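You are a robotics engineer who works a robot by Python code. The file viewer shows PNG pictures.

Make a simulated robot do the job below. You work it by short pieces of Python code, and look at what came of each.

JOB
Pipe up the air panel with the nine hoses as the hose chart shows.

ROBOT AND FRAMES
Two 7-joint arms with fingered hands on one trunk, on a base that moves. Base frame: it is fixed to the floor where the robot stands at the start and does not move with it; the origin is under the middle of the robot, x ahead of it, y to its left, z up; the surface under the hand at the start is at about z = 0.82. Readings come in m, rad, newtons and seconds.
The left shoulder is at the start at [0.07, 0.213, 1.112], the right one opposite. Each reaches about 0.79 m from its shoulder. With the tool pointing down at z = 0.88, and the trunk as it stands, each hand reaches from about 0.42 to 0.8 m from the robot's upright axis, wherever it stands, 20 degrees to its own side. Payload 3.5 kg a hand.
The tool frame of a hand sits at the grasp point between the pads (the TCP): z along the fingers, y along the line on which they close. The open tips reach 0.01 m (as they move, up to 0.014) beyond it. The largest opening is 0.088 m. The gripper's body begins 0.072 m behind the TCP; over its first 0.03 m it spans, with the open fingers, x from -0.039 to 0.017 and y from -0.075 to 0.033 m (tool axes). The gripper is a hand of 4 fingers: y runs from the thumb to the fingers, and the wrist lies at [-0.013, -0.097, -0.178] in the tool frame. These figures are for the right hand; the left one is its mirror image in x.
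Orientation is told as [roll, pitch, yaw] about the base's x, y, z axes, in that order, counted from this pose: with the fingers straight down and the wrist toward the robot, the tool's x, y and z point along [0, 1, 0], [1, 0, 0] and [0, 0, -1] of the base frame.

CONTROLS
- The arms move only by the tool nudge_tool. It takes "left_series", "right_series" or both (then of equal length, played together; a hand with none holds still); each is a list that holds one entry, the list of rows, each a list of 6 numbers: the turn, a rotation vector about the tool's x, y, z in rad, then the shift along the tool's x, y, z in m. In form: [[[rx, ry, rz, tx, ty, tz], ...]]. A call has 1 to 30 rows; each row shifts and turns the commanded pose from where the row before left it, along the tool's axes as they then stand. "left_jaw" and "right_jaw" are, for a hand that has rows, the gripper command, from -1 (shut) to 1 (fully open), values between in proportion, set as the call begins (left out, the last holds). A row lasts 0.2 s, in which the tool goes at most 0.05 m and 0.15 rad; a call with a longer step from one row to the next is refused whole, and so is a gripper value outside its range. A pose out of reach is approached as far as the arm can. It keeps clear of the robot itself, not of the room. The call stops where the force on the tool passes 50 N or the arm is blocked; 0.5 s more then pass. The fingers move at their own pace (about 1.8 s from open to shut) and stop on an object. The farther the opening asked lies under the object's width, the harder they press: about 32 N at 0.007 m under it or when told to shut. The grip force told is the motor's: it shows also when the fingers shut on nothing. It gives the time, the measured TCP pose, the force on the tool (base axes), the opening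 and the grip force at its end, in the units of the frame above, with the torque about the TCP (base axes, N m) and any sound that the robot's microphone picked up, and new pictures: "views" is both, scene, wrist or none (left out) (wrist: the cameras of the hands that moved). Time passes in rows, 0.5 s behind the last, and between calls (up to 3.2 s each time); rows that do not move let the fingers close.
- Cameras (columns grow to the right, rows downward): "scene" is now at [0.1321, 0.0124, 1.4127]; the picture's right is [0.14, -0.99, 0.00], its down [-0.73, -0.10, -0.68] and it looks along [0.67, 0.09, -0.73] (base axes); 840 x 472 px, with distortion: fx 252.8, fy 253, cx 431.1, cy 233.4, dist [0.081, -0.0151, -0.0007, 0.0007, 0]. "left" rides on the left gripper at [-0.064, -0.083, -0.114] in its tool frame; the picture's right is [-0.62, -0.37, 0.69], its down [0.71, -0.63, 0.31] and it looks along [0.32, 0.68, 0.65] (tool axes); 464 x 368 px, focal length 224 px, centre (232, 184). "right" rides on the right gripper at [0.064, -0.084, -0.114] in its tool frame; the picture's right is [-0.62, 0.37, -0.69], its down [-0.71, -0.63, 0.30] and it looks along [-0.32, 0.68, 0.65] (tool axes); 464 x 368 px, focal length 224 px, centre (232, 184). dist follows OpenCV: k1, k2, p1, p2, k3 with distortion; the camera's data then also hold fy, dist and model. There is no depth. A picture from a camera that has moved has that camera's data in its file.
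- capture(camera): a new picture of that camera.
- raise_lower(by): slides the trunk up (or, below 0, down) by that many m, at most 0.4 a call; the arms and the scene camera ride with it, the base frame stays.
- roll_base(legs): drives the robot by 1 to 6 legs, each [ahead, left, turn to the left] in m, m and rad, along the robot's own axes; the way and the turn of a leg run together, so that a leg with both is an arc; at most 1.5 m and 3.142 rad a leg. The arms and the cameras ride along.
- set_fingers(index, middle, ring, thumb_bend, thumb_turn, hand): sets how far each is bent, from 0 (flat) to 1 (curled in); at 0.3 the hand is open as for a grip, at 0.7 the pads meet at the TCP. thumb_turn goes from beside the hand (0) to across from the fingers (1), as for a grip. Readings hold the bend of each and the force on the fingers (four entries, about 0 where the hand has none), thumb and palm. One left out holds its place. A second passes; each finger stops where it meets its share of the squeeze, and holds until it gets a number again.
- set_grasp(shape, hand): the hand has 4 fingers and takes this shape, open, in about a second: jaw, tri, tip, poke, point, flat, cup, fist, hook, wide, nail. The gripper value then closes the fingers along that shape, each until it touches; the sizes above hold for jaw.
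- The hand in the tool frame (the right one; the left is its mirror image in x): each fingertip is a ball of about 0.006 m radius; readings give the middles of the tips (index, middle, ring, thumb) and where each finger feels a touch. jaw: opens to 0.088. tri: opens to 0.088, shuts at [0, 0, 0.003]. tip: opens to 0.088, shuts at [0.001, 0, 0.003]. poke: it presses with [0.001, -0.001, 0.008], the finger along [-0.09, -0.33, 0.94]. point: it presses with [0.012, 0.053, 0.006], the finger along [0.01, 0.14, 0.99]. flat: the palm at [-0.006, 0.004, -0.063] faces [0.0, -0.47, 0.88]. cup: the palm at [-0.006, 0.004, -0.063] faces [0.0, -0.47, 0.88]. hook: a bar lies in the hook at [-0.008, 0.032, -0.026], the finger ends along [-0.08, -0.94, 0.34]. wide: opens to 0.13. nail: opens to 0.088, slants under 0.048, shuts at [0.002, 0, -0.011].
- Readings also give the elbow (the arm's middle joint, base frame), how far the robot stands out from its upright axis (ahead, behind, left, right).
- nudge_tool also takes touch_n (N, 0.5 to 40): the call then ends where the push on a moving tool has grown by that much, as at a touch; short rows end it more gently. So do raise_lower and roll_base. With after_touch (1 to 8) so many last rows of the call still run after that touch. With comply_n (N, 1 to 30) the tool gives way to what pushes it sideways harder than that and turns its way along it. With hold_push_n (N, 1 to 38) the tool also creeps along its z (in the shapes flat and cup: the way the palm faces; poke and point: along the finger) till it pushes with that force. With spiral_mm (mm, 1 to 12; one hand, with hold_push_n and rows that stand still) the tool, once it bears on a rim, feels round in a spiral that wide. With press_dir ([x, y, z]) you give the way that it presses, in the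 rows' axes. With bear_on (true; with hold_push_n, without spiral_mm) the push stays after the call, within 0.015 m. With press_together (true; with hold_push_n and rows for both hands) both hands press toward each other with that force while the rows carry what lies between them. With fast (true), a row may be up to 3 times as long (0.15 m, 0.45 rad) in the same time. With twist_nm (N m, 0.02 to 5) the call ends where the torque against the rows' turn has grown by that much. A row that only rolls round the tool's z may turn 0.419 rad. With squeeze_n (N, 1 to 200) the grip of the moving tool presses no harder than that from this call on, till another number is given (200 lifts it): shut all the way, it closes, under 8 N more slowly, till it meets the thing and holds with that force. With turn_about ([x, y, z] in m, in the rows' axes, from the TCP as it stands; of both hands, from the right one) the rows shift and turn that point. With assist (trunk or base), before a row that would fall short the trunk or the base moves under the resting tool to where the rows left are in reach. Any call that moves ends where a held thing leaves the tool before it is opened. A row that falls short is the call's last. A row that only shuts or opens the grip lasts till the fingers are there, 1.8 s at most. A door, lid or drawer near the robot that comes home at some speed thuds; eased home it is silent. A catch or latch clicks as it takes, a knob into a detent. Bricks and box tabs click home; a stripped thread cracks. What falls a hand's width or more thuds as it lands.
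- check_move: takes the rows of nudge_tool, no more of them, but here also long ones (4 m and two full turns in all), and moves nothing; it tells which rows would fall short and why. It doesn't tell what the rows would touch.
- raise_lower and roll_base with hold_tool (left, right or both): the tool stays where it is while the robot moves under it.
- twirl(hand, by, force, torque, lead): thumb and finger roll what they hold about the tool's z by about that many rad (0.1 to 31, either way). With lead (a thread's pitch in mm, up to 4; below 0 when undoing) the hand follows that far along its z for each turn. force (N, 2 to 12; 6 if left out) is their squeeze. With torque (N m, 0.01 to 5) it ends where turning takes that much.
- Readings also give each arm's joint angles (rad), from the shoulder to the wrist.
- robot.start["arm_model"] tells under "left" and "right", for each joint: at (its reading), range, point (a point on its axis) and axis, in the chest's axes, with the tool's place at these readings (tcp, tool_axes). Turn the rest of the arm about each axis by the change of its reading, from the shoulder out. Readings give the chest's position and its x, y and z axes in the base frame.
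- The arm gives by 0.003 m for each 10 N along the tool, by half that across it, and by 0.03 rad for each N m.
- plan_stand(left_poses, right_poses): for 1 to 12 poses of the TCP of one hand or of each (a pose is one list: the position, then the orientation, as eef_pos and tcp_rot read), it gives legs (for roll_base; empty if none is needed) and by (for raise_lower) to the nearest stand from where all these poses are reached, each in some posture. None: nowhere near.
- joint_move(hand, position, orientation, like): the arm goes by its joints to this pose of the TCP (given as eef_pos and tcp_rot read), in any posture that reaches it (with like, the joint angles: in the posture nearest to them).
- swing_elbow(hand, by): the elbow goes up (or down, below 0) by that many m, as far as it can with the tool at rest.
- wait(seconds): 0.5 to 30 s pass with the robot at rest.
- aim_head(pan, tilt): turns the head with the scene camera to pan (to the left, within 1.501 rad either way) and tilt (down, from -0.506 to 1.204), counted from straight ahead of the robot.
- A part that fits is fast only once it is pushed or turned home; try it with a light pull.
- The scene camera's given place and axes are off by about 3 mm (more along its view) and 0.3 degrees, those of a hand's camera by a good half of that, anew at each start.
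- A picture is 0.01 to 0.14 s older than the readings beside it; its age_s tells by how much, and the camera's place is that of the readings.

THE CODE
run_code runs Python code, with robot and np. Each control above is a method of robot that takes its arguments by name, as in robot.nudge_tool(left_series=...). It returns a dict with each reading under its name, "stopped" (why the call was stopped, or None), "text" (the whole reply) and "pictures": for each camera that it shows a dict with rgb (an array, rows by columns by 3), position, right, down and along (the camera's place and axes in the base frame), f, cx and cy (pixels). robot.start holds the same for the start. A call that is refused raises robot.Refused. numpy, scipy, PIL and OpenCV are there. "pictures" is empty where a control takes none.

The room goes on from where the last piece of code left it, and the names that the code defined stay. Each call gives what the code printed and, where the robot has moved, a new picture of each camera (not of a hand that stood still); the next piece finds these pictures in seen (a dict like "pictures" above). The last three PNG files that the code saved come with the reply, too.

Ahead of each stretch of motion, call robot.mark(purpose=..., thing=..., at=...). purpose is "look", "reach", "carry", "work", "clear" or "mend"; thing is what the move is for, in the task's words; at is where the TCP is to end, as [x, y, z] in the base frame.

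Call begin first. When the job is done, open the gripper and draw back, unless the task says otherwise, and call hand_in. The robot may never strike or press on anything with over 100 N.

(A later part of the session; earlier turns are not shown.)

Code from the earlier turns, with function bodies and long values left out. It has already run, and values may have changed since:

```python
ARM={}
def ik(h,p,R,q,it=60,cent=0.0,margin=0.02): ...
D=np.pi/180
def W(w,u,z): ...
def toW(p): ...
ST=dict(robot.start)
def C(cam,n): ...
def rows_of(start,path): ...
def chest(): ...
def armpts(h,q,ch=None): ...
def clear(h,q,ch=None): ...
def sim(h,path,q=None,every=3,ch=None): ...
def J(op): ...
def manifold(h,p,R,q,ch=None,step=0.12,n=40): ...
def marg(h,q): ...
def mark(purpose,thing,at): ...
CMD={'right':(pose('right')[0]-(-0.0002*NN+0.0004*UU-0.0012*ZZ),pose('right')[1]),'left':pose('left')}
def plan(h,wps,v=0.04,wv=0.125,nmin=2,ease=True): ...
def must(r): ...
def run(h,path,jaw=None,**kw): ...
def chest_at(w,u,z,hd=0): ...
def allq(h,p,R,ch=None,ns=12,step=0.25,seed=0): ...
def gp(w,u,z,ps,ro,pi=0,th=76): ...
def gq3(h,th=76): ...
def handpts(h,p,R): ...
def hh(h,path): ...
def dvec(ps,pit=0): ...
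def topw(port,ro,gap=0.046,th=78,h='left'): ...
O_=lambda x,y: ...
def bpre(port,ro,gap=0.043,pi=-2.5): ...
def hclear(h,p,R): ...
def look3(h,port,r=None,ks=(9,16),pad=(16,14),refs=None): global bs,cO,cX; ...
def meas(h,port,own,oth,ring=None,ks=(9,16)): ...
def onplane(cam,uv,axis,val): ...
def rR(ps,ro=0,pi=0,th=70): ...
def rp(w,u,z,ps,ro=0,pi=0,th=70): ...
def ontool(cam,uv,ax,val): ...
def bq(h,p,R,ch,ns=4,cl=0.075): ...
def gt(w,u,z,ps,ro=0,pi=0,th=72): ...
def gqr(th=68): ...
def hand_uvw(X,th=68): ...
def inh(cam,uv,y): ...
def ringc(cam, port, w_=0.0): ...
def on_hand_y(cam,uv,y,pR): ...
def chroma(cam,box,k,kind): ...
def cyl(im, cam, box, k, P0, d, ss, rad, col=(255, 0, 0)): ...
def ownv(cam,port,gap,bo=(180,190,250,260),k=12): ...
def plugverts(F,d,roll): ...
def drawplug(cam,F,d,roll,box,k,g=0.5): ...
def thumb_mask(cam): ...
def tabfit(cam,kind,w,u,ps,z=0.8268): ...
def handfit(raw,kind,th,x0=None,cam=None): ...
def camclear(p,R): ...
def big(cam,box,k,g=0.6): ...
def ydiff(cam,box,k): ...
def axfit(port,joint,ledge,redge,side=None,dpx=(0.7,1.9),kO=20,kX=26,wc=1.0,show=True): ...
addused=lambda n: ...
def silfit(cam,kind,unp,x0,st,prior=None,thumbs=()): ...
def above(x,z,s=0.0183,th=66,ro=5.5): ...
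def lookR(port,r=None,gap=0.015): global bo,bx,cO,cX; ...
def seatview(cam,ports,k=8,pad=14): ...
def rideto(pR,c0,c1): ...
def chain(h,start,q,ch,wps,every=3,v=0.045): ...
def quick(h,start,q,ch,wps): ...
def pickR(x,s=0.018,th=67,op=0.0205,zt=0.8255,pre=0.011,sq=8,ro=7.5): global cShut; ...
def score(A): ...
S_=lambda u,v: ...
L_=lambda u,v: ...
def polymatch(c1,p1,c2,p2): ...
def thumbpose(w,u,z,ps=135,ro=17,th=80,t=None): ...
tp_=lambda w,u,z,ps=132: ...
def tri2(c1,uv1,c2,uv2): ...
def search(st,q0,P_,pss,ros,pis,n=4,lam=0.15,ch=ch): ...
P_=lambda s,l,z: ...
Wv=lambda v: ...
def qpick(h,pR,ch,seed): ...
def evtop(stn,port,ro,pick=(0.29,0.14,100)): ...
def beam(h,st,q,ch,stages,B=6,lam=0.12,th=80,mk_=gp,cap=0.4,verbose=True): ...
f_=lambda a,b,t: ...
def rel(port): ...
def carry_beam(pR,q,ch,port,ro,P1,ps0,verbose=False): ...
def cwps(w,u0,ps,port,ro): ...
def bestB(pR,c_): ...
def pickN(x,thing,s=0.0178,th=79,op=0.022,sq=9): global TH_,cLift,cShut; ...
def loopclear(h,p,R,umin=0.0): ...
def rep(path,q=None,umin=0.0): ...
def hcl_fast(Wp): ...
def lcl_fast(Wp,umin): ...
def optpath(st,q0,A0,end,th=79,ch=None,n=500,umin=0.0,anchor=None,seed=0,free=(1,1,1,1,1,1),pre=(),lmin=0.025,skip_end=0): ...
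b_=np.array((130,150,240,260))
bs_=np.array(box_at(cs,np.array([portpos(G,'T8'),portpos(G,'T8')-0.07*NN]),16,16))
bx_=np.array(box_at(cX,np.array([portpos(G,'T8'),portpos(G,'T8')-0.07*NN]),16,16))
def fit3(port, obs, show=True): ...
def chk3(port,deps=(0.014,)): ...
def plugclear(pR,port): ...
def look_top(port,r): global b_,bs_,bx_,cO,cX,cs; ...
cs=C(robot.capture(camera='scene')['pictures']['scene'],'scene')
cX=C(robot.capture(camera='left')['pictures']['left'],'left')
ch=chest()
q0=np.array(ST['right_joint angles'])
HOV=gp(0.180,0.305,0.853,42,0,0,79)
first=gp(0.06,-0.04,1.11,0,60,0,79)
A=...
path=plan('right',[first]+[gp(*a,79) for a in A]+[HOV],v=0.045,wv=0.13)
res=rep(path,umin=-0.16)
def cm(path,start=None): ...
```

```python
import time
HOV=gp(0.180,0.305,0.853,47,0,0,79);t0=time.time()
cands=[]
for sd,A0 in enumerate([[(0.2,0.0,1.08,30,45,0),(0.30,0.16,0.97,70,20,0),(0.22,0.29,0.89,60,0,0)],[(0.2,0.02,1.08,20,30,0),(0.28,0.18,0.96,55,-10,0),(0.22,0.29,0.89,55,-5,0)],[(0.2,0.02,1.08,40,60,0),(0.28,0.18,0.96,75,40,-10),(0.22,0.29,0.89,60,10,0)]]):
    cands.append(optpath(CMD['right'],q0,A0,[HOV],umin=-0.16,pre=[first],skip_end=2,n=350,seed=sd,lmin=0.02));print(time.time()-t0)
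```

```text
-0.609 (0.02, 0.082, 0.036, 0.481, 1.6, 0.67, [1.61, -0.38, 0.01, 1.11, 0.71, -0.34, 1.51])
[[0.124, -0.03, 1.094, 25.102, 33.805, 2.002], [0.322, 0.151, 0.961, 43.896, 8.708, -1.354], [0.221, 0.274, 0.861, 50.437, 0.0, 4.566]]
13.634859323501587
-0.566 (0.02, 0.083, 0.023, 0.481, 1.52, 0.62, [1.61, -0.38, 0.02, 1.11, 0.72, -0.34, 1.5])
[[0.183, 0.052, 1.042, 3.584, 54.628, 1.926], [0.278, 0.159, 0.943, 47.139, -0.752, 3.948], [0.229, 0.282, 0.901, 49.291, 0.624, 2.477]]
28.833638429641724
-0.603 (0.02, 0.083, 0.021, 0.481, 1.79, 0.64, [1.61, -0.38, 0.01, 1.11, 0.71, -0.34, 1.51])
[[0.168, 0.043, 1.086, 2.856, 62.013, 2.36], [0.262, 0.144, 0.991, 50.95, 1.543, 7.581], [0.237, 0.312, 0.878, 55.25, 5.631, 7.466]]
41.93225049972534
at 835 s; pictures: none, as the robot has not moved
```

```python
for k,v in ST.items():
    if not k.startswith(('left','right')) and k not in ('text','pictures'): print(k,v)
x0,y0,h0=ST['robot x, y, heading'];print('base in W',toW(np.array([x0,y0,0])))
```

```text
stopped None
time 835.3
trunk travel left (down, up) [-0.838, 0.002]
robot x, y, heading [0.0384, 0.5118, 0.51]
stands out [0.525, 0.265, 0.492, 0.676]
chest position [0.0448, 0.5124, 1.2745]
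chest axes [[0.8741, 0.4857, -0.0022], [-0.4857, 0.8741, 0.001], [0.0024, 0.0002, 1.0]]
head pan, tilt [-0.101, 0.799]
arm_model {'left': {'at': [2.96427, -0.07697, -0.9163, 1.33081, -1.20847, -0.85399, 0.41137], 'range': [[-1.15192, 2.96706], [-0.40143, 2.56563], [-2.56563, 2.56563], [0.03491, 2.51327], [-1.46608, 1.46608], [-2.00713, 2.00713], [-3.00197, 3.00197]], 'point': [[0.0674, 0.1445, 0.0004], [0.0674, 0.212, 0.0005], [0.0828, 0.2051, 0.0874], [0.1363, 0.2119, 0.2889], [0.2775, 0.3705, 0.3587], [0.346, 0.3487, 0.3511], [0.3793, 0.3487, 0.3073]], 'axis': [[0.0, -1.0, -0.0008], [-0.9847, -0.0001, 0.1742], [-0.1737, 0.0777, -0.9817], [-0.7731, 0.6068, 0.1848], [0.0237, -0.2635, 0.9644], [-0.3187, -0.9163, -0.2426], [-0.6047, -0.0005, 0.7965]], 'slides': [False, False, False, False, False, False, False], 'tcp': [0.4435, 0.3362, 0.1736], 'tool_axes': [[0.0002, 1.0, 0.0008], [1.0, -0.0002, 0.0036], [0.0036, 0.0008, -1.0]]}, 'right': {'at': [2.9051, -0.06056, 0.63373, 1.15087, 0.91054, -1.00007, -0.35099], 'range': [[-1.15192, 2.96706], [-0.40143, 2.56563], [-2.56563, 2.56563], [0.03491, 2.51327], [-1.46608, 1.46608], [-2.00713, 2.00713], [-3.00197, 3.00197]], 'point': [[0.0674, -0.1463, 0.0002], [0.0674, -0.2138, 0.0001], [0.0879, -0.2085, 0.0861], [0.1582, -0.1791, 0.2803], [0.333, -0.0594, 0.3514], [0.4022, -0.0803, 0.3549], [0.4354, -0.0803, 0.3111]], 'axis': [[0.0, -1.0, -0.0008], [0.9727, 0.0002, -0.232], [0.2316, 0.0597, 0.971], [-0.5873, 0.8043, 0.0906], [0.1047, 0.1865, -0.9769], [-0.2737, -0.9389, -0.2086], [0.6047, 0.0007, -0.7965]], 'slides': [False, False, False, False, False, False, False], 'tcp': [0.4997, -0.0676, 0.1774], 'tool_axes': [[-0.0001, 1.0, 0.0008], [1.0, 0.0001, 0.0036], [0.0036, 0.0008, -1.0]]}}
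stopped in row 2 (right hand) the force on the tool changed by as much as was asked; the commanded pose now lies on the row's line, as far along as the tool got
the right tool went since the first touch [0.0036, -0.007, -0.0028]
stopped in row 7 (right hand) the held thing left the tool; the commanded pose is now the measured one
heard snap
stopped in row 4 (right hand) the force on the tool changed by as much as was asked; the commanded pose now lies on the row's line, as far along as the tool got
stopped in row 5 (right hand) the force on the tool changed by as much as was asked; the commanded pose now lies on the row's line, as far along as the tool got
stopped in row 5 (left hand) the force on the tool changed by as much as was asked; the commanded pose now lies on the row's line, as far along as the tool got
stopped in row 3 (left hand) the force on the tool changed by as much as was asked; the commanded pose now lies on the row's line, as far along as the tool got
stopped in row 6 (left hand) the held thing left the tool; the commanded pose is now the measured one
a touch in row 5; it went on from row 6 
a touch in row 3; it went on from row 5 
stopped in row 1 (left hand) the held thing left the tool; the commanded pose is now the measured one
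stopped in row 4 (left hand) the force on the tool changed by as much as was asked; the commanded pose now lies on the row's line, as far along as the tool got
a touch in row 6; it went on from row 7 
stopped in row 3 (right hand) the force on the tool changed by as much as was asked; the commanded pose now lies on the row's line, as far along as the tool got
base in W [0.7537 0.1166 0.    ]
at 835 s; pictures: none, as the robot has not moved
```

```python
POS={'pk6':gp(0.178,0.307,0.827,42,0,0,80),'T6':topw('T6',45,0.012,79,'right'),'pk9':gp(0.322,0.088,0.827,55,0,0,80),'T9':topw('T9',60,0.012,79,'right'),'T9p':topw('T9',60,0.06,79,'right'),'pk7':gp(0.232,0.122,0.827,92,0,0,80),'T7':topw('T7',15,0.012,79,'right')}
seeds={'pk6':[1.4,-0.1,0.6,0.8,1.1,0.1,0.9],'T6':[2.2,0.67,-0.5,1.2,-0.3,-0.7,1.7],'pk9':[1.5,-0.1,0.7,1.6,1.1,0.5,1.2],'T9':[2.2,1.2,-0.3,1.0,-0.4,-1,1.7],'T9p':[2.2,1.2,-0.3,1.0,-0.4,-1,1.7],'pk7':[1.5,0.2,0.7,1.6,0.7,0.5,0.9],'T7':[2.2,0.3,-0.5,1.3,0,-0.7,1.7]}
def evst(c_):
    o={}
    for k,pR in POS.items():
        q,e=qpick('right',pR,c_,seeds[k])
        if e>1e-3: o[k]=-1;continue
        qs=[x for x in manifold('right',*pR,q,c_,step=0.15,n=6) if x[6]>0.2] or [q]
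        o[k]=round(float(max(min(marg('right',x),0.3+10*(min(clear('right',x,c_)[:3])-0.07)) for x in qs)),2)
    return o
t0=time.time();R_=[]
print(evst(ch))
for w in (0.70,0.748):
    for u in (0.02,0.07,0.12):
        for hd in (20,30,40,50,60):
            o=evst(chest_at(w,u,1.2745,hd*D));R_.append((min(o.values()),w,u,hd,o))
for x in R_: print(x)
print(time.time()-t0)
```

```text
{'pk6': 0.19, 'T6': 0.84, 'pk9': 0.35, 'T9': 0.44, 'T9p': 0.65, 'pk7': 0.55, 'T7': 0.84}
(-1, 0.7, 0.02, 20, {'pk6': -1, 'T6': 0.82, 'pk9': 0.06, 'T9': 0.9, 'T9p': 0.77, 'pk7': 0.6, 'T7': 0.51})
(-1, 0.7, 0.02, 30, {'pk6': -1, 'T6': 0.74, 'pk9': 0.11, 'T9': 0.75, 'T9p': 0.65, 'pk7': 0.63, 'T7': 0.73})
(-1, 0.7, 0.02, 40, {'pk6': -1, 'T6': 0.75, 'pk9': 0.2, 'T9': 0.6, 'T9p': 0.55, 'pk7': 0.58, 'T7': 0.71})
(0.19, 0.7, 0.02, 50, {'pk6': 0.19, 'T6': 0.69, 'pk9': 0.25, 'T9': 0.4, 'T9p': 0.39, 'pk7': 0.48, 'T7': 0.72})
(0.11, 0.7, 0.02, 60, {'pk6': 0.4, 'T6': 0.64, 'pk9': 0.31, 'T9': 0.11, 'T9p': 0.16, 'pk7': 0.38, 'T7': 0.79})
(-1, 0.7, 0.07, 20, {'pk6': -1, 'T6': 0.84, 'pk9': 0.11, 'T9': 0.93, 'T9p': 0.77, 'pk7': 0.68, 'T7': 0.61})
(-1, 0.7, 0.07, 30, {'pk6': -1, 'T6': 0.76, 'pk9': 0.15, 'T9': 0.77, 'T9p': 0.62, 'pk7': 0.59, 'T7': 0.76})
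(0.13, 0.7, 0.07, 40, {'pk6': 0.13, 'T6': 0.76, 'pk9': 0.21, 'T9': 0.56, 'T9p': 0.5, 'pk7': 0.47, 'T7': 0.72})
(0.24, 0.7, 0.07, 50, {'pk6': 0.32, 'T6': 0.65, 'pk9': 0.24, 'T9': 0.26, 'T9p': 0.29, 'pk7': 0.38, 'T7': 0.78})
(-1, 0.7, 0.07, 60, {'pk6': 0.49, 'T6': 0.58, 'pk9': 0.23, 'T9': -1, 'T9p': -1, 'pk7': 0.32, 'T7': 0.83})
(-1, 0.7, 0.12, 20, {'pk6': -1, 'T6': 0.81, 'pk9': 0.14, 'T9': 0.78, 'T9p': 0.79, 'pk7': 0.6, 'T7': 0.7})
(0.1, 0.7, 0.12, 30, {'pk6': 0.1, 'T6': 0.8, 'pk9': 0.19, 'T9': 0.79, 'T9p': 0.61, 'pk7': 0.49, 'T7': 0.75})
(0.21, 0.7, 0.12, 40, {'pk6': 0.26, 'T6': 0.73, 'pk9': 0.21, 'T9': 0.52, 'T9p': 0.41, 'pk7': 0.39, 'T7': 0.76})
(-1, 0.7, 0.12, 50, {'pk6': 0.41, 'T6': 0.62, 'pk9': 0.22, 'T9': -1, 'T9p': 0.05, 'pk7': 0.33, 'T7': 0.84})
(-1, 0.7, 0.12, 60, {'pk6': 0.53, 'T6': 0.51, 'pk9': 0.19, 'T9': -1, 'T9p': -1, 'pk7': 0.31, 'T7': 0.83})
(-1, 0.748, 0.02, 20, {'pk6': -1, 'T6': 0.76, 'pk9': 0.15, 'T9': 0.66, 'T9p': 0.83, 'pk7': 0.52, 'T7': 0.47})
(-1, 0.748, 0.02, 30, {'pk6': -1, 'T6': 0.88, 'pk9': 0.24, 'T9': 0.88, 'T9p': 0.75, 'pk7': 0.78, 'T7': 0.71})
(-1, 0.748, 0.02, 40, {'pk6': -1, 'T6': 0.82, 'pk9': 0.31, 'T9': 0.72, 'T9p': 0.6, 'pk7': 0.69, 'T7': 0.82})
(0.17, 0.748, 0.02, 50, {'pk6': 0.17, 'T6': 0.74, 'pk9': 0.36, 'T9': 0.48, 'T9p': 0.4, 'pk7': 0.56, 'T7': 0.82})
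(-1, 0.748, 0.02, 60, {'pk6': 0.44, 'T6': 0.66, 'pk9': 0.36, 'T9': -1, 'T9p': 0.11, 'pk7': 0.47, 'T7': 0.9})
(-1, 0.748, 0.07, 20, {'pk6': -1, 'T6': 0.85, 'pk9': 0.21, 'T9': 0.39, 'T9p': 0.83, 'pk7': 0.57, 'T7': 0.57})
(-1, 0.748, 0.07, 30, {'pk6': -1, 'T6': 0.87, 'pk9': 0.26, 'T9': 0.69, 'T9p': 0.77, 'pk7': 0.7, 'T7': 0.78})
(0.06, 0.748, 0.07, 40, {'pk6': 0.06, 'T6': 0.8, 'pk9': 0.34, 'T9': 0.69, 'T9p': 0.56, 'pk7': 0.58, 'T7': 0.82})
(0.26, 0.748, 0.07, 50, {'pk6': 0.37, 'T6': 0.71, 'pk9': 0.35, 'T9': 0.39, 'T9p': 0.26, 'pk7': 0.48, 'T7': 0.86})
(-1, 0.748, 0.07, 60, {'pk6': 0.55, 'T6': 0.6, 'pk9': 0.29, 'T9': -1, 'T9p': -1, 'pk7': 0.41, 'T7': 0.88})
(-1, 0.748, 0.12, 20, {'pk6': -1, 'T6': 0.88, 'pk9': 0.27, 'T9': -1, 'T9p': 0.78, 'pk7': 0.61, 'T7': 0.66})
(-1, 0.748, 0.12, 30, {'pk6': -1, 'T6': 0.89, 'pk9': 0.31, 'T9': 0.18, 'T9p': 0.79, 'pk7': 0.61, 'T7': 0.86})
(0.3, 0.748, 0.12, 40, {'pk6': 0.3, 'T6': 0.78, 'pk9': 0.35, 'T9': 0.43, 'T9p': 0.52, 'pk7': 0.51, 'T7': 0.85})
(-1, 0.748, 0.12, 50, {'pk6': 0.47, 'T6': 0.67, 'pk9': 0.29, 'T9': 0.31, 'T9p': -1, 'pk7': 0.44, 'T7': 0.94})
(-1, 0.748, 0.12, 60, {'pk6': 0.59, 'T6': 0.54, 'pk9': 0.24, 'T9': -1, 'T9p': -1, 'pk7': 0.41, 'T7': 0.86})
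7.902140855789185
at 835 s; pictures: none, as the robot has not moved
```

```python
HOV=gp(0.180,0.305,0.853,45,0,0,79)
wps=[first,gp(0.19,0.05,1.07,12,45,2,79),gp(0.275,0.17,0.965,42,8,3,79),gp(0.225,0.285,0.895,48,0,2,79),HOV]
path=plan('right',wps,v=0.045,wv=0.13);res=rep(path,umin=-0.16);print([loopclear('right',*x_,-0.16) for x_ in path]);print([round(float(lcl_fast(toW(handpts('right',*x_)),-0.16)),3) for x_ in path])
seq=wps+[gp(0.178,0.307,0.824,45,0,0,80),gp(0.178,0.307,0.84,45,0,0,80),gp(0.24,0.26,0.89,50,10,0,80),gp(0.29,0.12,0.96,45,30,0,80),gp(0.18,-0.03,1.03,15,45,0,80),topw('T6',45,0.049,79,'right'),topw('T6',45,0.01,79,'right')]
print(cm(seq))
```

```text
18 [ 1.6  -0.37  0.03  1.07  0.76 -0.36  1.5 ] (0.02, 0.185, 0.0) hand-chart 0.082 cam 0.221 loops 0.0
[0.0, 0.115, 0.155, 0.19, 0.165, 0.133, 0.111, 0.088, 0.087, 0.083, 0.075, 0.062, 0.049, 0.031, 0.01, 0.007, 0.007, 0.01]
[-0.021, 0.115, 0.155, 0.19, 0.165, 0.133, 0.111, 0.088, 0.087, 0.083, 0.075, 0.062, 0.049, 0.031, 0.01, 0.007, 0.007, 0.01]
every row is in reach
right fingertips at the last pose, as now bent (base frame): [[0.766, 0.252, 1.017], [0.753, 0.255, 1.015], [0.727, 0.242, 1.064], [0.761, 0.279, 1.043]]
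at 835 s; pictures: scene
```

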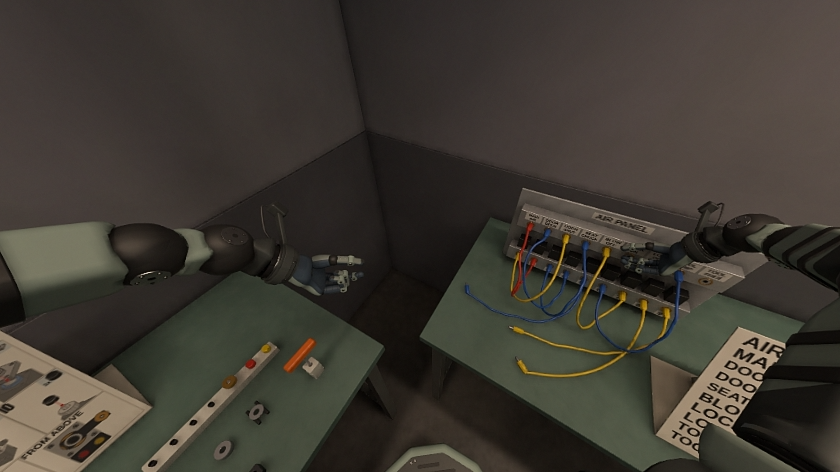

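```python
thing='blue hose from port 5 to LOCK ON'
mark('reach',thing,HOV[0])
r=must(run('right',path,jaw=J(0.0225),views='both'))
cO=C(r['pictures']['right'],'right')
x=tabfit(cO,'blue',0.166,0.314,30)
```

```text
right W[0.1799 0.3049 0.8575] F[0.2, 0.0, 0.4] w0.0218 grip0.0 stop=None err [-0.2  0.9  2.1] 0.005 
   q [ 1.58 -0.28  0.24  1.04  0.94 -0.24  1.34] elb [0.39 0.22 1.25] chart [0.474, 0.503, 0.541, 0.507, 0.588] chestz 1.2757
front face [ 0.1675  0.3149 29.3135 30.8287] cost 3.4
at 840 s; pictures: scene, right, a.png
```

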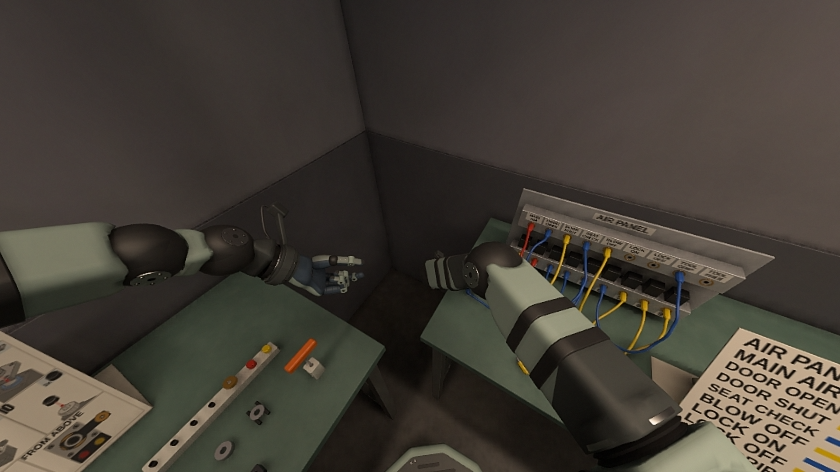

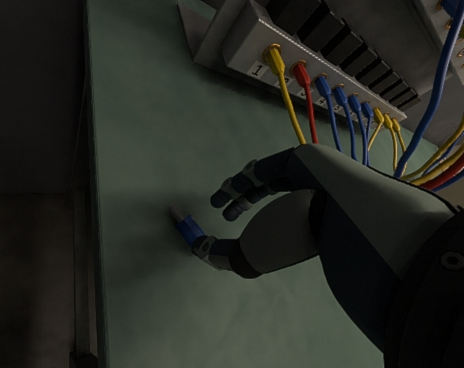

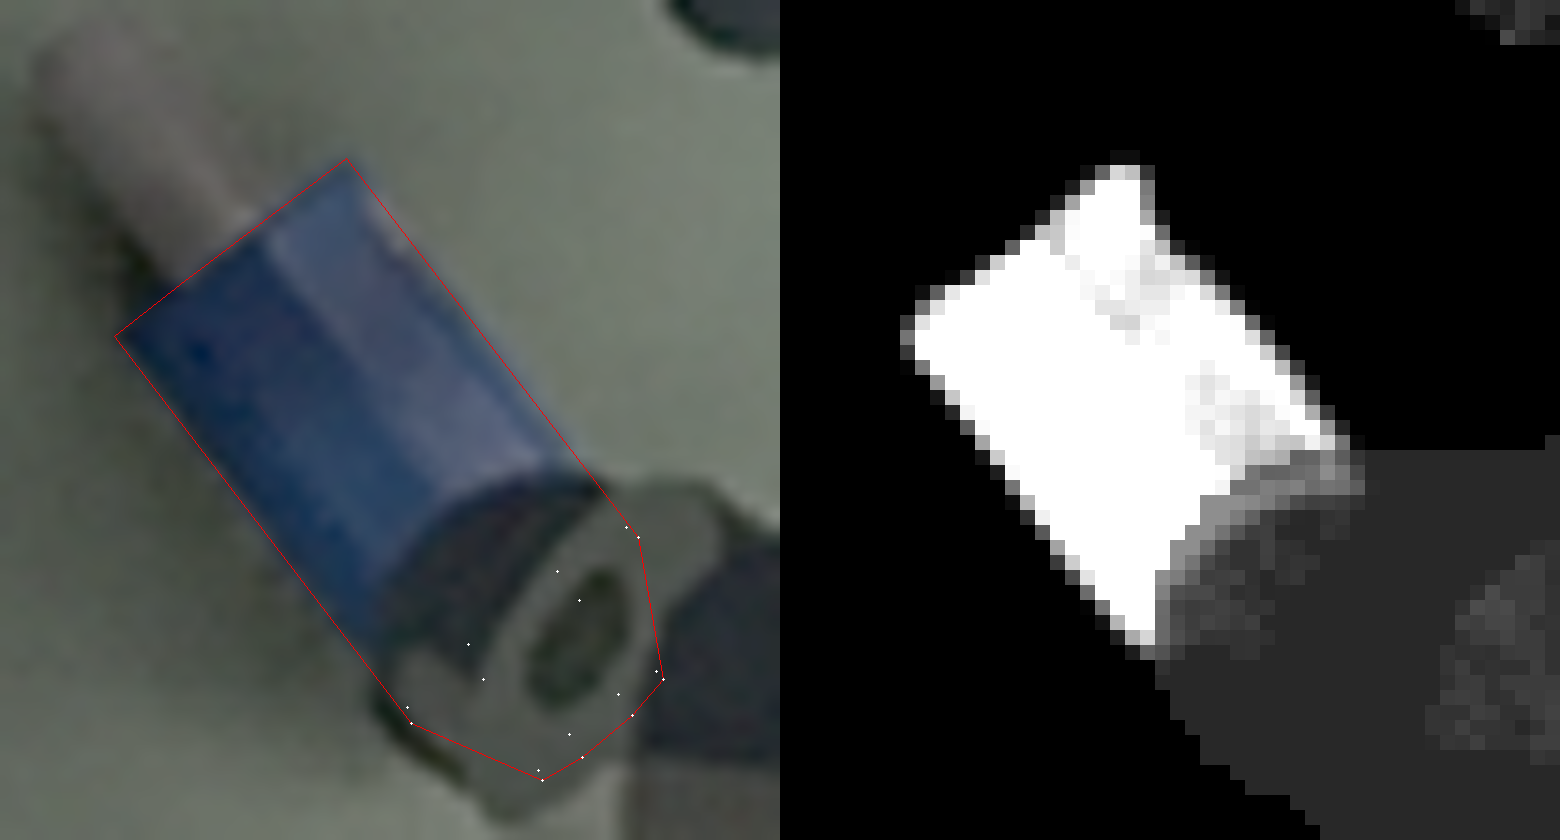

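```python
def virt(x,ps,s=0.0178):
    c_=W(x[0],x[1],0.8268)-s*dvec(x[2]);f_=toW(c_+s*dvec(ps));return np.array([f_[0],f_[1],ps,0])
cc=toW(W(x[0],x[1],0.8268)-0.0178*dvec(x[2]));print(cc)
qn=np.array(ST['right_joint angles'])
for ps in (30,34,38,42):
    pR=gp(cc[0],cc[1],0.824,ps,0,0,80);print(ps,cm([gp(cc[0],cc[1],0.84,ps,0,0,80),pR]).split('\n')[0]);q,e=qpick('right',pR,chest(),qn);ms=manifold('right',*pR,q,chest(),step=0.1,n=10)
    print(np.round(q,2),e,[np.round(m_,2).tolist() for m_ in sorted(ms,key=lambda m_:-marg('right',m_))[:1]])
```

```text
[0.1831 0.3062 0.8268]
30 every row is in reach
[ 1.2  -0.38 -0.14  0.38  1.   -0.78  1.38] 0.008239142107930978 []
34 every row is in reach
[ 1.29 -0.37  0.04  0.53  1.02 -0.58  1.32] 9.399436435013724e-05 [[1.23, -0.36, 0.07, 0.4, 1.1, -0.57, 1.21]]
38 every row is in reach
[ 1.36 -0.34  0.12  0.67  1.   -0.45  1.31] 8.993971125172523e-05 [[1.26, -0.31, 0.36, 0.44, 1.18, -0.29, 1.05]]
42 every row is in reach
[ 1.41 -0.32  0.16  0.78  0.96 -0.36  1.31] 1.9005715888226874e-05 [[1.27, -0.2, 0.75, 0.48, 1.26, 0.09, 0.84]]
at 840 s; pictures: scene
```

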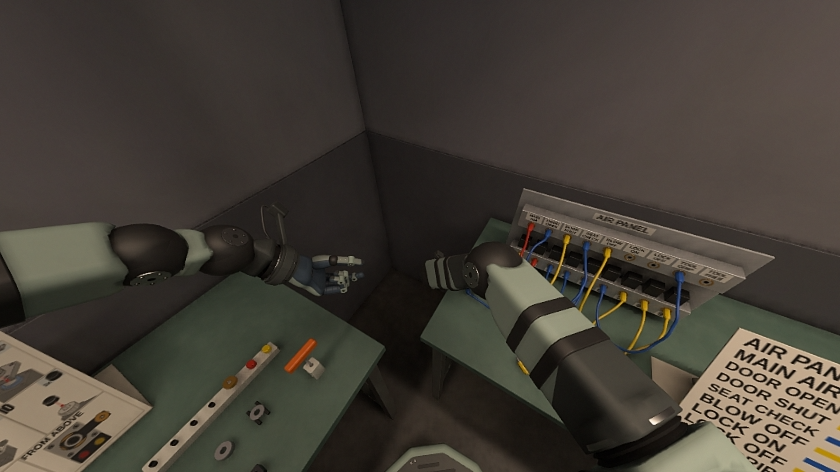

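```python
r=pickN(virt(x,39),thing,th=80,op=0.0225)
```

```text
right W[0.1839 0.3057 0.8395] F[0.1, -1.3, 0.1] w0.0218 grip0.0 stop=None err [ 0.5  0.7 -0.4] 0.004 
   q [ 1.46 -0.32  0.19  0.83  0.99 -0.38  1.34] elb [0.4  0.22 1.22] chart [0.473, 0.502, 0.553, 0.509, 0.593] chestz 1.2757
   above [[0.167, 0.2977, 0.8382], [0.1783, 0.2881, 0.8351], [0.1948, 0.3205, 0.8362]] 0.0218
right W[0.1818 0.3058 0.8313] F[0.6, -0.8, 1.0] w0.0218 grip0.0 stop=stopped in row 4 (right hand): the force on the tool changed by as much as was asked; the commanded pose now lies on the row's line, as far along as the tool got err [-1.6  0.9  2.9] 0.004 
   q [ 1.42 -0.32  0.16  0.77  0.98 -0.4   1.33] elb [0.41 0.22 1.2 ] chart [0.471, 0.5, 0.552, 0.51, 0.593] chestz 1.2756
   down [[0.1649, 0.2979, 0.83], [0.1761, 0.2882, 0.8269], [0.1927, 0.3206, 0.828]]
right W[0.1824 0.3049 0.8329] F[0.1, 0.3, 1.6] w0.0086 grip8.9 stop=None 
   q [ 1.42 -0.32  0.17  0.78  0.98 -0.39  1.33] elb [0.41 0.22 1.21] chart [0.471, 0.5, 0.552, 0.511, 0.593] chestz 1.2757
   tips [0.0071, 0.0099, 0.0039] [0.0002, -0.0122, 0.0024] ff [5.5, 4.1, 0.0, 0.0, 9.1, 0.1] touch [[0.0068, 0.0063, 0.0034], [-0.0078, 0.0056, 0.004], None, [-0.0015, -0.0079, 0.0031]] t 844.3
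   gq3 (out,fwd) [(-0.4, -0.4), (1.1, 0.6), (1.0, -1.6)] ff [5.5, 4.1, 0.0, 0.0, 9.1, 0.1] tips [[7.1, 9.9, 3.9], [-8.2, 10.6, 2.8], [0.2, -12.2, 2.4]] w 0.0086 grip 8.9
right W[0.1846 0.3048 0.8467] F[0.4, 0.7, -0.9] w0.0086 grip9.3 stop=None err [ 2.8 -1.   1.4] 0.000 
   q [ 1.49 -0.31  0.21  0.87  1.   -0.37  1.34] elb [0.4  0.22 1.23] chart [0.473, 0.504, 0.553, 0.509, 0.593] chestz 1.2757
   gq3 (out,fwd) [(0.6, 0.9), (-0.5, 0.8), (0.6, -0.6)] ff [5.5, 3.4, 0.0, 0.0, 8.9, 0.1] tips [[7.1, 9.9, 3.9], [-8.2, 10.6, 2.8], [0.2, -12.2, 2.4]] w 0.0086 grip 9.3
at 845 s; pictures: scene, right, a.png
```

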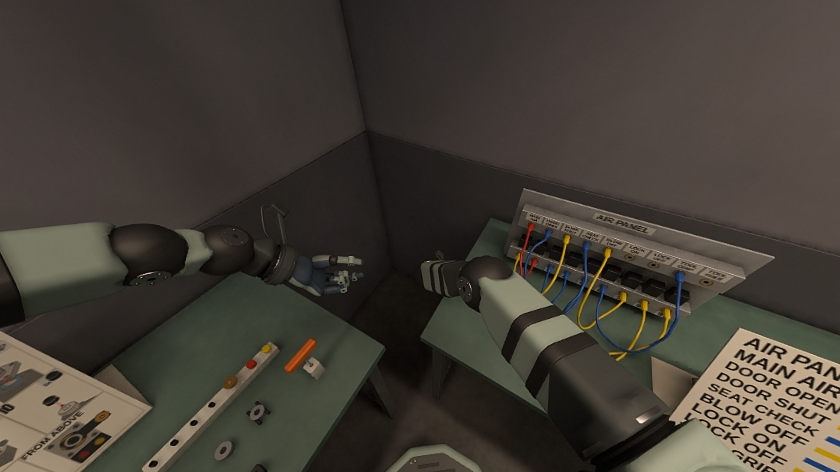

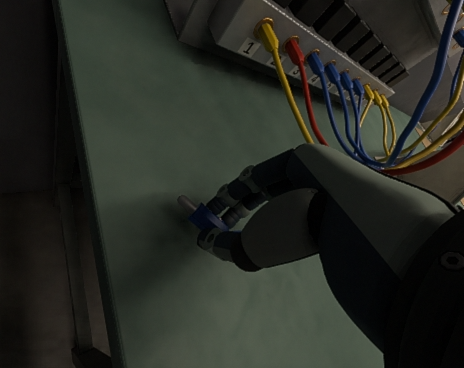

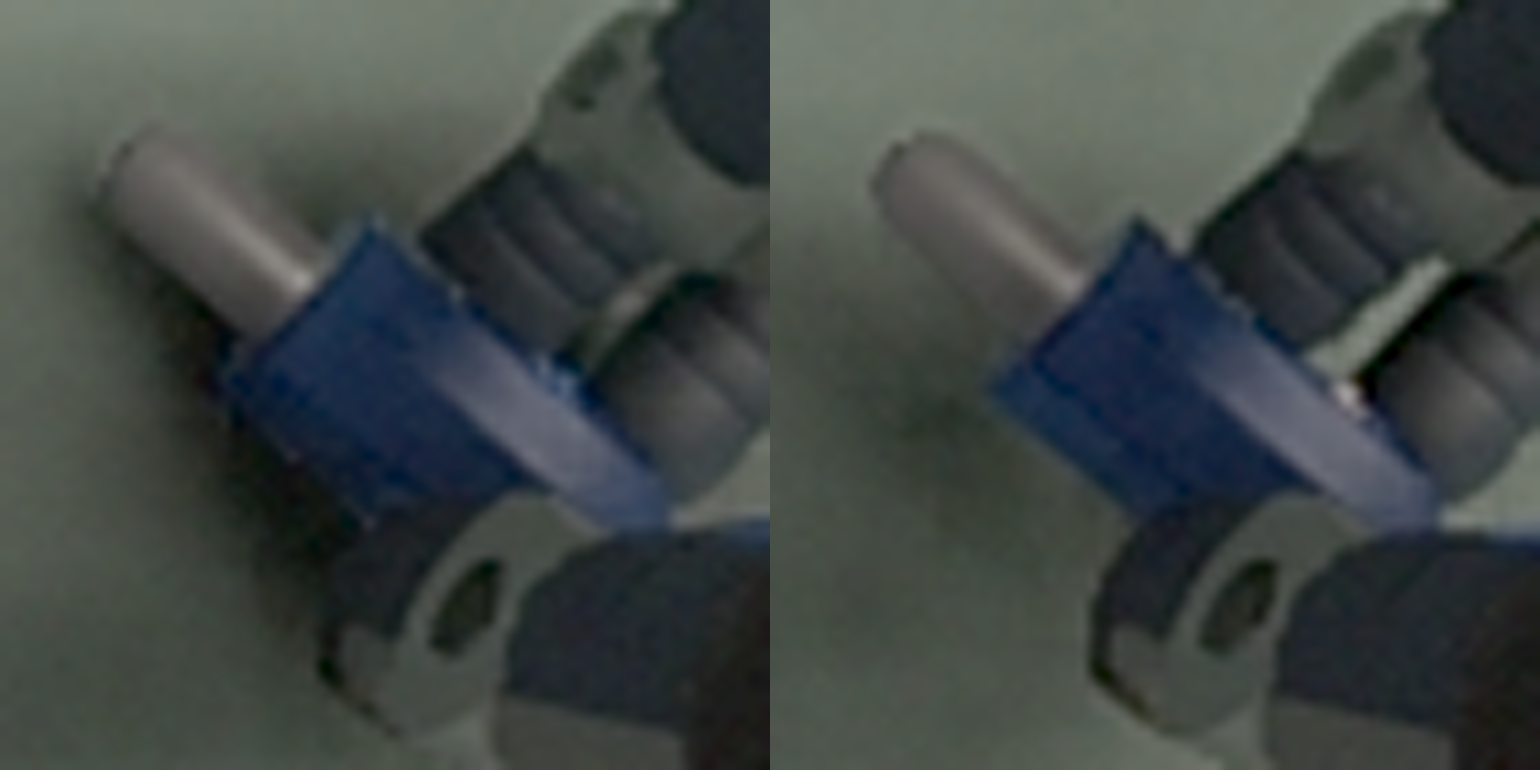

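```python
q0=np.array(ST['right_joint angles']);RO=45
END=[gp(0.10,-0.05,1.05,3,RO,1,79),topw('T6',RO,0.049,79,'right')]
A=optpath(CMD['right'],q0,[(0.245,0.265,0.885,50,8,0),(0.295,0.12,0.96,45,28,0),(0.21,-0.02,1.05,18,42,0)],END,umin=-0.16,anchor=np.array([0.03,0,0.8884]),skip_end=3,n=300,free=(0.5,0.5,0.5,1,1,0.5),lmin=0.02)
path=plan('right',[gp(*a,79) for a in A]+END,v=0.03,wv=0.11);res=rep(path,umin=-0.16)
print([round(float(lcl_fast(toW(handpts('right',*x_)),-0.16)),3) for x_ in path]);print([plugclear(x_,'T8') for x_ in path[-8:]]);print(cm(path))
```

```text
-0.247 (0.25, 0.064, 0.023, 0.173, 1.31, 0.59, [2.4, 1.15, 0.3, 1.33, 0.93, -0.4, 0.89])
[[0.279, 0.257, 0.893, 16.101, 5.512, -3.718], [0.273, 0.121, 0.966, 6.391, 28.625, -1.363], [0.117, 0.001, 1.038, 0.482, 37.612, -5.881]]
22 [ 2.41  1.13  0.27  1.33  0.91 -0.41  0.91] (0.09, 0.173, 0.0) hand-chart 0.056 cam 0.194 loops 0.0
[0.011, 0.02, 0.023, 0.041, 0.054, 0.058, 0.06, 0.063, 0.066, 0.066, 0.066, 0.057, 0.043, 0.027, 0.01, -0.005, -0.016, -0.02, -0.016, -0.053, -0.085, -0.09]
[0.153, 0.132, 0.11, 0.087, 0.066, 0.052, 0.04, 0.035]
every row is in reach
right fingertips at the last pose, as now bent (base frame): [[0.725, 0.261, 1.02], [0.71, 0.264, 1.018], [0.682, 0.238, 1.066], [0.719, 0.277, 1.036]]
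at 845 s; pictures: scene
```

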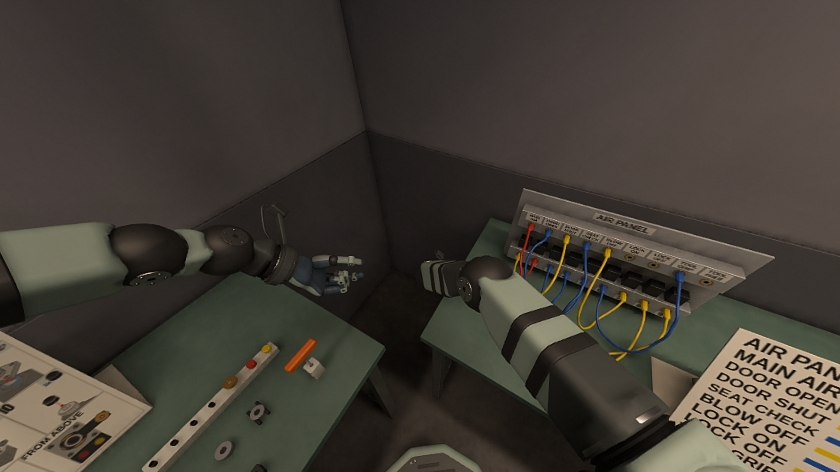

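```python
for A in ([(0.25,0.262,0.887,42,6,0),(0.285,0.125,0.97,28,26,0),(0.175,-0.005,1.058,8,40,0)],[(0.25,0.262,0.887,40,6,0),(0.28,0.13,0.975,24,24,0),(0.165,0.0,1.06,5,38,0)]):
    END=[gp(0.09,-0.046,1.05,0,RO,1,79),topw('T6',RO,0.049,79,'right')]
    path=plan('right',[gp(*a,79) for a in A]+END,v=0.03,wv=0.11);res=rep(path,umin=-0.16)
    print([round(float(lcl_fast(toW(handpts('right',*x_)),-0.16)),3) for x_ in path]);print([plugclear(x_,'T8') for x_ in path[-8:]],[plugclear(x_,'T5') for x_ in path[-8:]]);print([hclear('right',*x_)[0] for x_ in path])
```

```text
22 [ 2.48  1.01 -0.02  1.39  0.64 -0.51  1.08] (0.02, 0.173, 0.008) hand-chart 0.061 cam 0.195 loops 0.0
[0.007, 0.009, 0.009, 0.014, 0.027, 0.037, 0.046, 0.062, 0.069, 0.078, 0.086, 0.09, 0.091, 0.087, 0.097, 0.092, 0.067, 0.034, -0.004, -0.053, -0.085, -0.09]
[0.163, 0.14, 0.115, 0.091, 0.071, 0.055, 0.041, 0.035] [0.126, 0.118, 0.112, 0.106, 0.102, 0.094, 0.083, 0.078]
[0.435, 0.42, 0.403, 0.382, 0.359, 0.335, 0.311, 0.287, 0.264, 0.242, 0.222, 0.199, 0.177, 0.155, 0.132, 0.11, 0.09, 0.074, 0.065, 0.061, 0.068, 0.073]
21 [ 2.46  1.06  0.08  1.37  0.75 -0.48  1.01] (0.07, 0.173, 0.0) hand-chart 0.061 cam 0.197 loops 0.0
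[0.007, 0.008, 0.008, 0.016, 0.029, 0.039, 0.055, 0.064, 0.073, 0.085, 0.09, 0.09, 0.086, 0.097, 0.098, 0.077, 0.044, 0.002, -0.051, -0.085, -0.09]
[0.174, 0.151, 0.125, 0.098, 0.074, 0.056, 0.041, 0.035] [0.124, 0.115, 0.109, 0.104, 0.102, 0.095, 0.083, 0.078]
[0.435, 0.419, 0.402, 0.38, 0.357, 0.334, 0.31, 0.287, 0.264, 0.242, 0.218, 0.195, 0.172, 0.149, 0.126, 0.104, 0.083, 0.068, 0.061, 0.067, 0.073]
at 845 s; pictures: none, as the robot has not moved
```

```python
sim('right',path,every=2)
def tryA(A,END,v=0.03,wv=0.11):
    path=plan('right',[gp(*a,79) for a in A]+END,v=v,wv=wv);q=np.array(ST['right_joint angles']);o,Rc=chest();ms=[]
    for p,R in path:
        q,e,_=ik('right',Rc.T@(p-o),Rc.T@R,q,30);ms.append(round(float(marg('right',q)),2))
    print(A,ms,min(hclear('right',*x_)[0] for x_ in path));return path
for A in ([(0.25,0.262,0.887,36,10,-4),(0.28,0.13,0.975,18,32,-3),(0.165,0.0,1.06,3,42,-2)],[(0.25,0.262,0.887,36,14,0),(0.28,0.13,0.975,20,38,0),(0.165,0.0,1.06,4,45,0)],[(0.25,0.262,0.887,36,10,6),(0.28,0.13,0.975,20,32,10),(0.165,0.0,1.06,4,42,4)]): tryA(A,END)
```

```text
1 [ 1.66 -0.23  0.38  1.25  1.01 -0.19  1.48] e0.000 m0.18 elb [0.38 0.21 1.28] chart [0.474, 0.503, 0.536, 0.487, 0.572]
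3 [ 1.85 -0.08  0.5   1.66  0.99 -0.04  1.65] e0.000 m0.32 elb [0.35 0.18 1.33] chart [0.468, 0.492, 0.501, 0.448, 0.53]
5 [1.99 0.13 0.53 1.96 0.95 0.04 1.77] e0.000 m0.51 elb [0.33 0.12 1.37] chart [0.453, 0.464, 0.455, 0.402, 0.474]
7 [2.15 0.36 0.49 2.19 0.91 0.09 1.78] e0.000 m0.32 elb [0.31 0.05 1.41] chart [0.433, 0.426, 0.405, 0.354, 0.413]
9 [2.35 0.62 0.37 2.31 0.89 0.08 1.69] e0.000 m0.20 elb [ 0.32 -0.04  1.43] chart [0.413, 0.387, 0.354, 0.307, 0.351]
11 [ 2.6   0.83  0.21  2.29  0.93 -0.01  1.52] e0.000 m0.23 elb [ 0.34 -0.12  1.44] chart [0.405, 0.358, 0.312, 0.265, 0.3]
13 [ 2.8   0.96  0.06  2.15  0.98 -0.13  1.35] e0.000 m0.16 elb [ 0.36 -0.17  1.43] chart [0.402, 0.33, 0.275, 0.226, 0.26]
15 [ 2.9   1.05 -0.05  1.94  0.98 -0.24  1.19] e0.000 m0.07 elb [ 0.37 -0.19  1.41] chart [0.391, 0.295, 0.234, 0.181, 0.222]
17 [ 2.84  1.11 -0.08  1.68  0.91 -0.33  1.05] e0.000 m0.12 elb [ 0.36 -0.2   1.39] chart [0.371, 0.255, 0.193, 0.146, 0.197]
19 [ 2.54  1.07  0.05  1.42  0.78 -0.45  1.01] e0.000 m0.43 elb [ 0.33 -0.17  1.38] chart [0.344, 0.228, 0.174, 0.146, 0.204]
20 [ 2.46  1.06  0.08  1.37  0.75 -0.48  1.01] e0.000 m0.50 elb [ 0.33 -0.16  1.37] chart [0.338, 0.223, 0.173, 0.148, 0.207]
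[(0.25, 0.262, 0.887, 36, 10, -4), (0.28, 0.13, 0.975, 18, 32, -3), (0.165, 0.0, 1.06, 3, 42, -2)] [0.12, 0.19, 0.28, 0.39, 0.52, 0.56, 0.45, 0.35, 0.27, 0.23, 0.23, 0.27, 0.21, 0.12, 0.06, 0.04, 0.05, 0.12, 0.28, 0.44, 0.51] 0.061
[(0.25, 0.262, 0.887, 36, 14, 0), (0.28, 0.13, 0.975, 20, 38, 0), (0.165, 0.0, 1.06, 4, 45, 0)] [0.13, 0.23, 0.33, 0.46, 0.58, 0.5, 0.38, 0.29, 0.23, 0.2, 0.2, 0.22, 0.09, 0.02, 0.02, 0.02, 0.06, 0.14, 0.27, 0.42, 0.48] 0.061
[(0.25, 0.262, 0.887, 36, 10, 6), (0.28, 0.13, 0.975, 20, 32, 10), (0.165, 0.0, 1.06, 4, 42, 4)] [0.13, 0.21, 0.29, 0.38, 0.48, 0.45, 0.31, 0.21, 0.12, 0.09, 0.1, 0.14, 0.11, 0.02, 0.02, 0.02, 0.05, 0.14, 0.28, 0.42, 0.48] 0.061
at 845 s; pictures: none, as the robot has not moved
```

```python
A=[(0.25,0.262,0.887,38,6,0),(0.275,0.13,0.965,20,20,-1),(0.16,0.0,1.05,3,34,-2)]
path=tryA(A,END);txt=cm(path);print(txt.split('\n')[0])
if 'every row is in reach' in txt:
    mark('carry',thing,path[-1][0])
    r=run('right',path,views='both');gq3('right',80)
    if not r['stopped']: look_top('T6',r)
```

```text
[(0.25, 0.262, 0.887, 38, 6, 0), (0.275, 0.13, 0.965, 20, 20, -1), (0.16, 0.0, 1.05, 3, 34, -2)] [0.11, 0.17, 0.23, 0.31, 0.41, 0.48, 0.49, 0.39, 0.31, 0.26, 0.25, 0.28, 0.34, 0.3, 0.25, 0.21, 0.17, 0.16, 0.28, 0.43, 0.5] 0.061
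every row is in reach
right W[ 0.0532 -0.0536  1.0275] F[0.5, -0.1, 0.6] w0.0086 grip8.7 stop=None err [ 3.4 -1.5 -2.3] 0.010 
   q [ 2.51  1.06  0.03  1.4   0.73 -0.46  1.03] elb [ 0.34 -0.17  1.38] chart [0.342, 0.221, 0.169, 0.143, 0.202] chestz 1.2764
   gq3 (out,fwd) [(-1.0, -0.2), (-0.2, 1.2), (0.9, -0.3)] ff [4.8, 3.5, 0.1, 0.0, 8.0, 0.0] tips [[7.1, 9.9, 3.9], [-8.2, 10.6, 2.8], [0.2, -12.2, 2.4]] w 0.0086 grip 8.7
own port px [140. 229.]
at 851 s; pictures: scene, right, a.png, b.png, c.png
```

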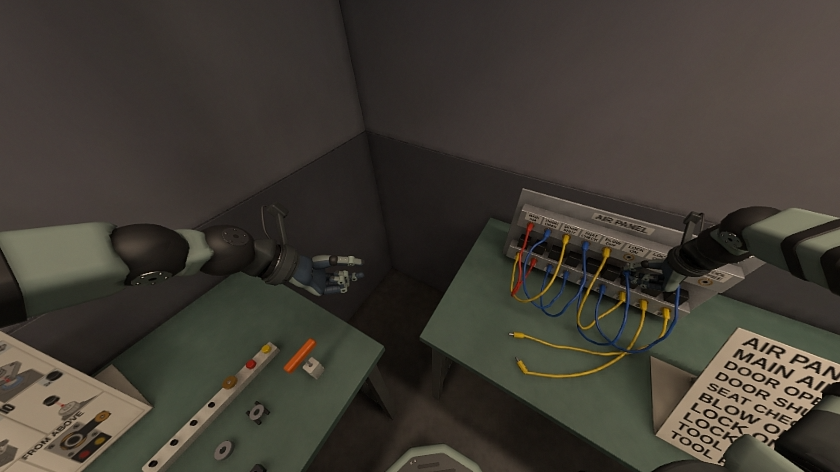

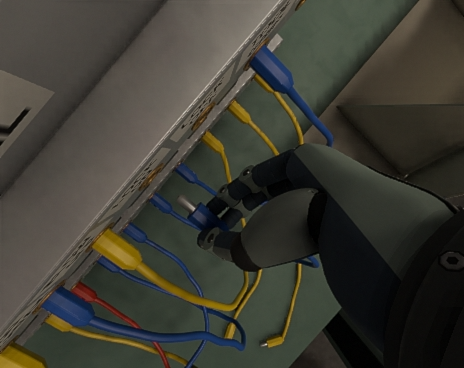

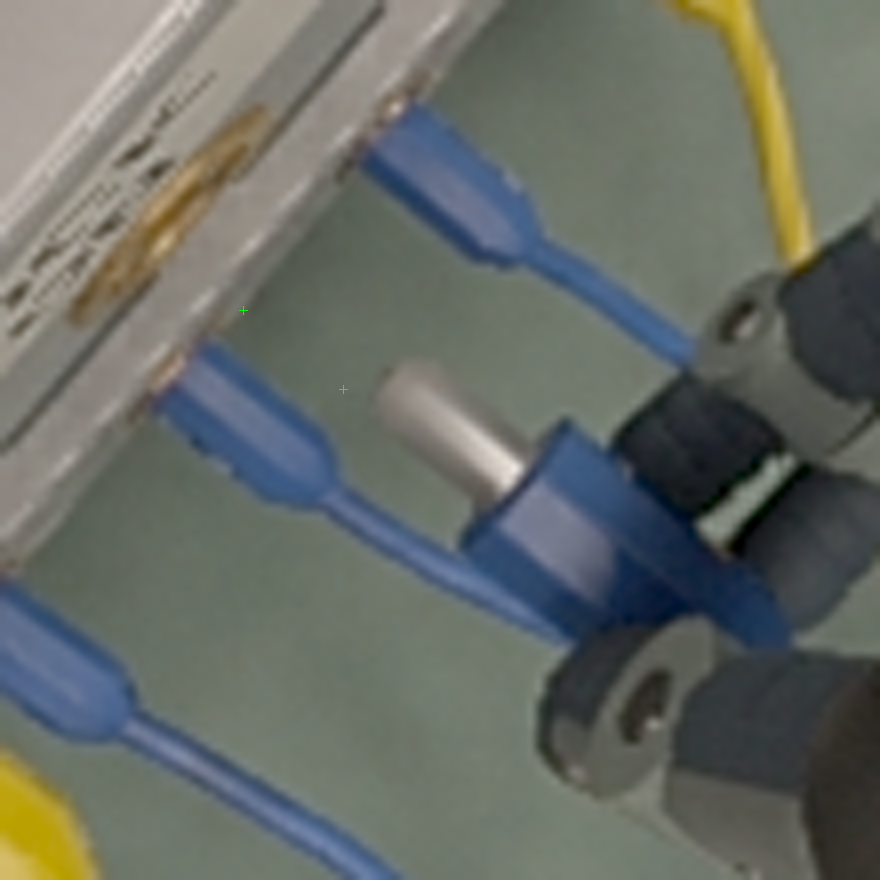

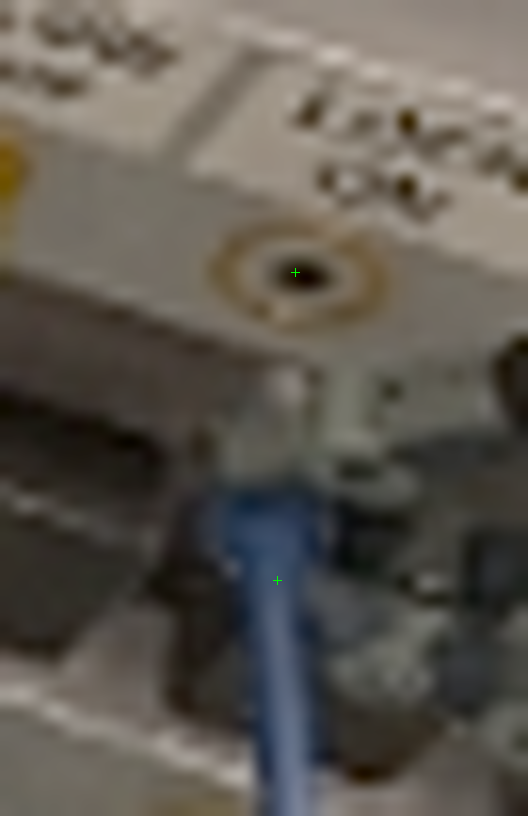

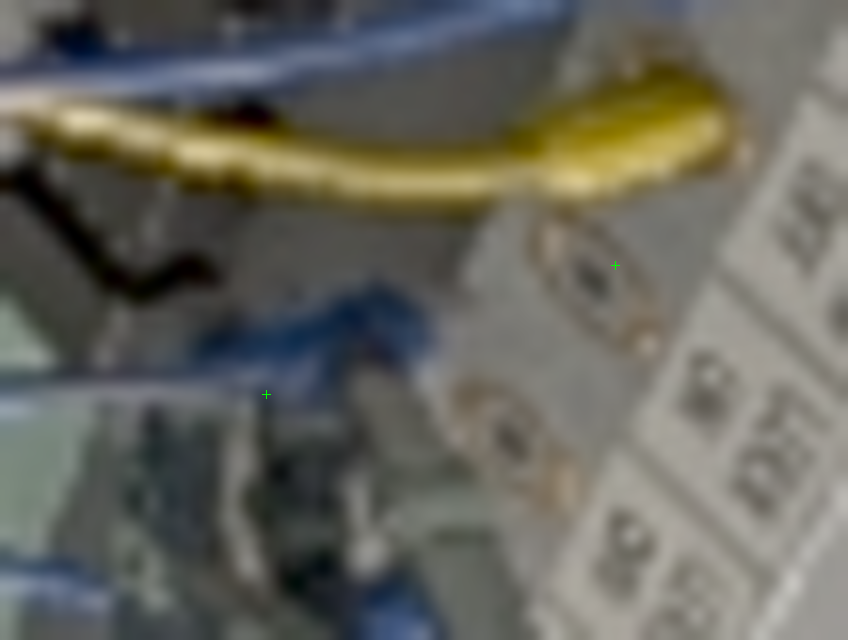

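```python
t,d=fit3('T6',[(cO,b_,8,(165,212),[(0,(397,381),0.6),(14,(516,483),0.5)]),(cs,bs_,16,(299,274),[(0,(285,370),0.9),(44.5,(272,575),0.5)]),(cX,bx_,16,(592,277),[(14,(412,318),0.8)])]);print(t,d)
```

```text
tip (gap,du,dz) mm [21.8 -0.2 -3.3] +- [0.3 0.5 1.7] yaw,pitch [-0.8 -1. ] +- [1.3 3.3] res [-1.4 -0.7  1.1  0.5 -0.1  0.6 -0.3 -0.2 -0.9  0.7 -0.  -0. ]
tips s,r [23.3 38.5 31. ] [11.2 12.3 10.9] in hand [29.8 -0.5 10.5]
[ 0.0218 -0.0502  1.0252] [-0.9997 -0.0146 -0.0172]
at 851 s; pictures: a.png
```

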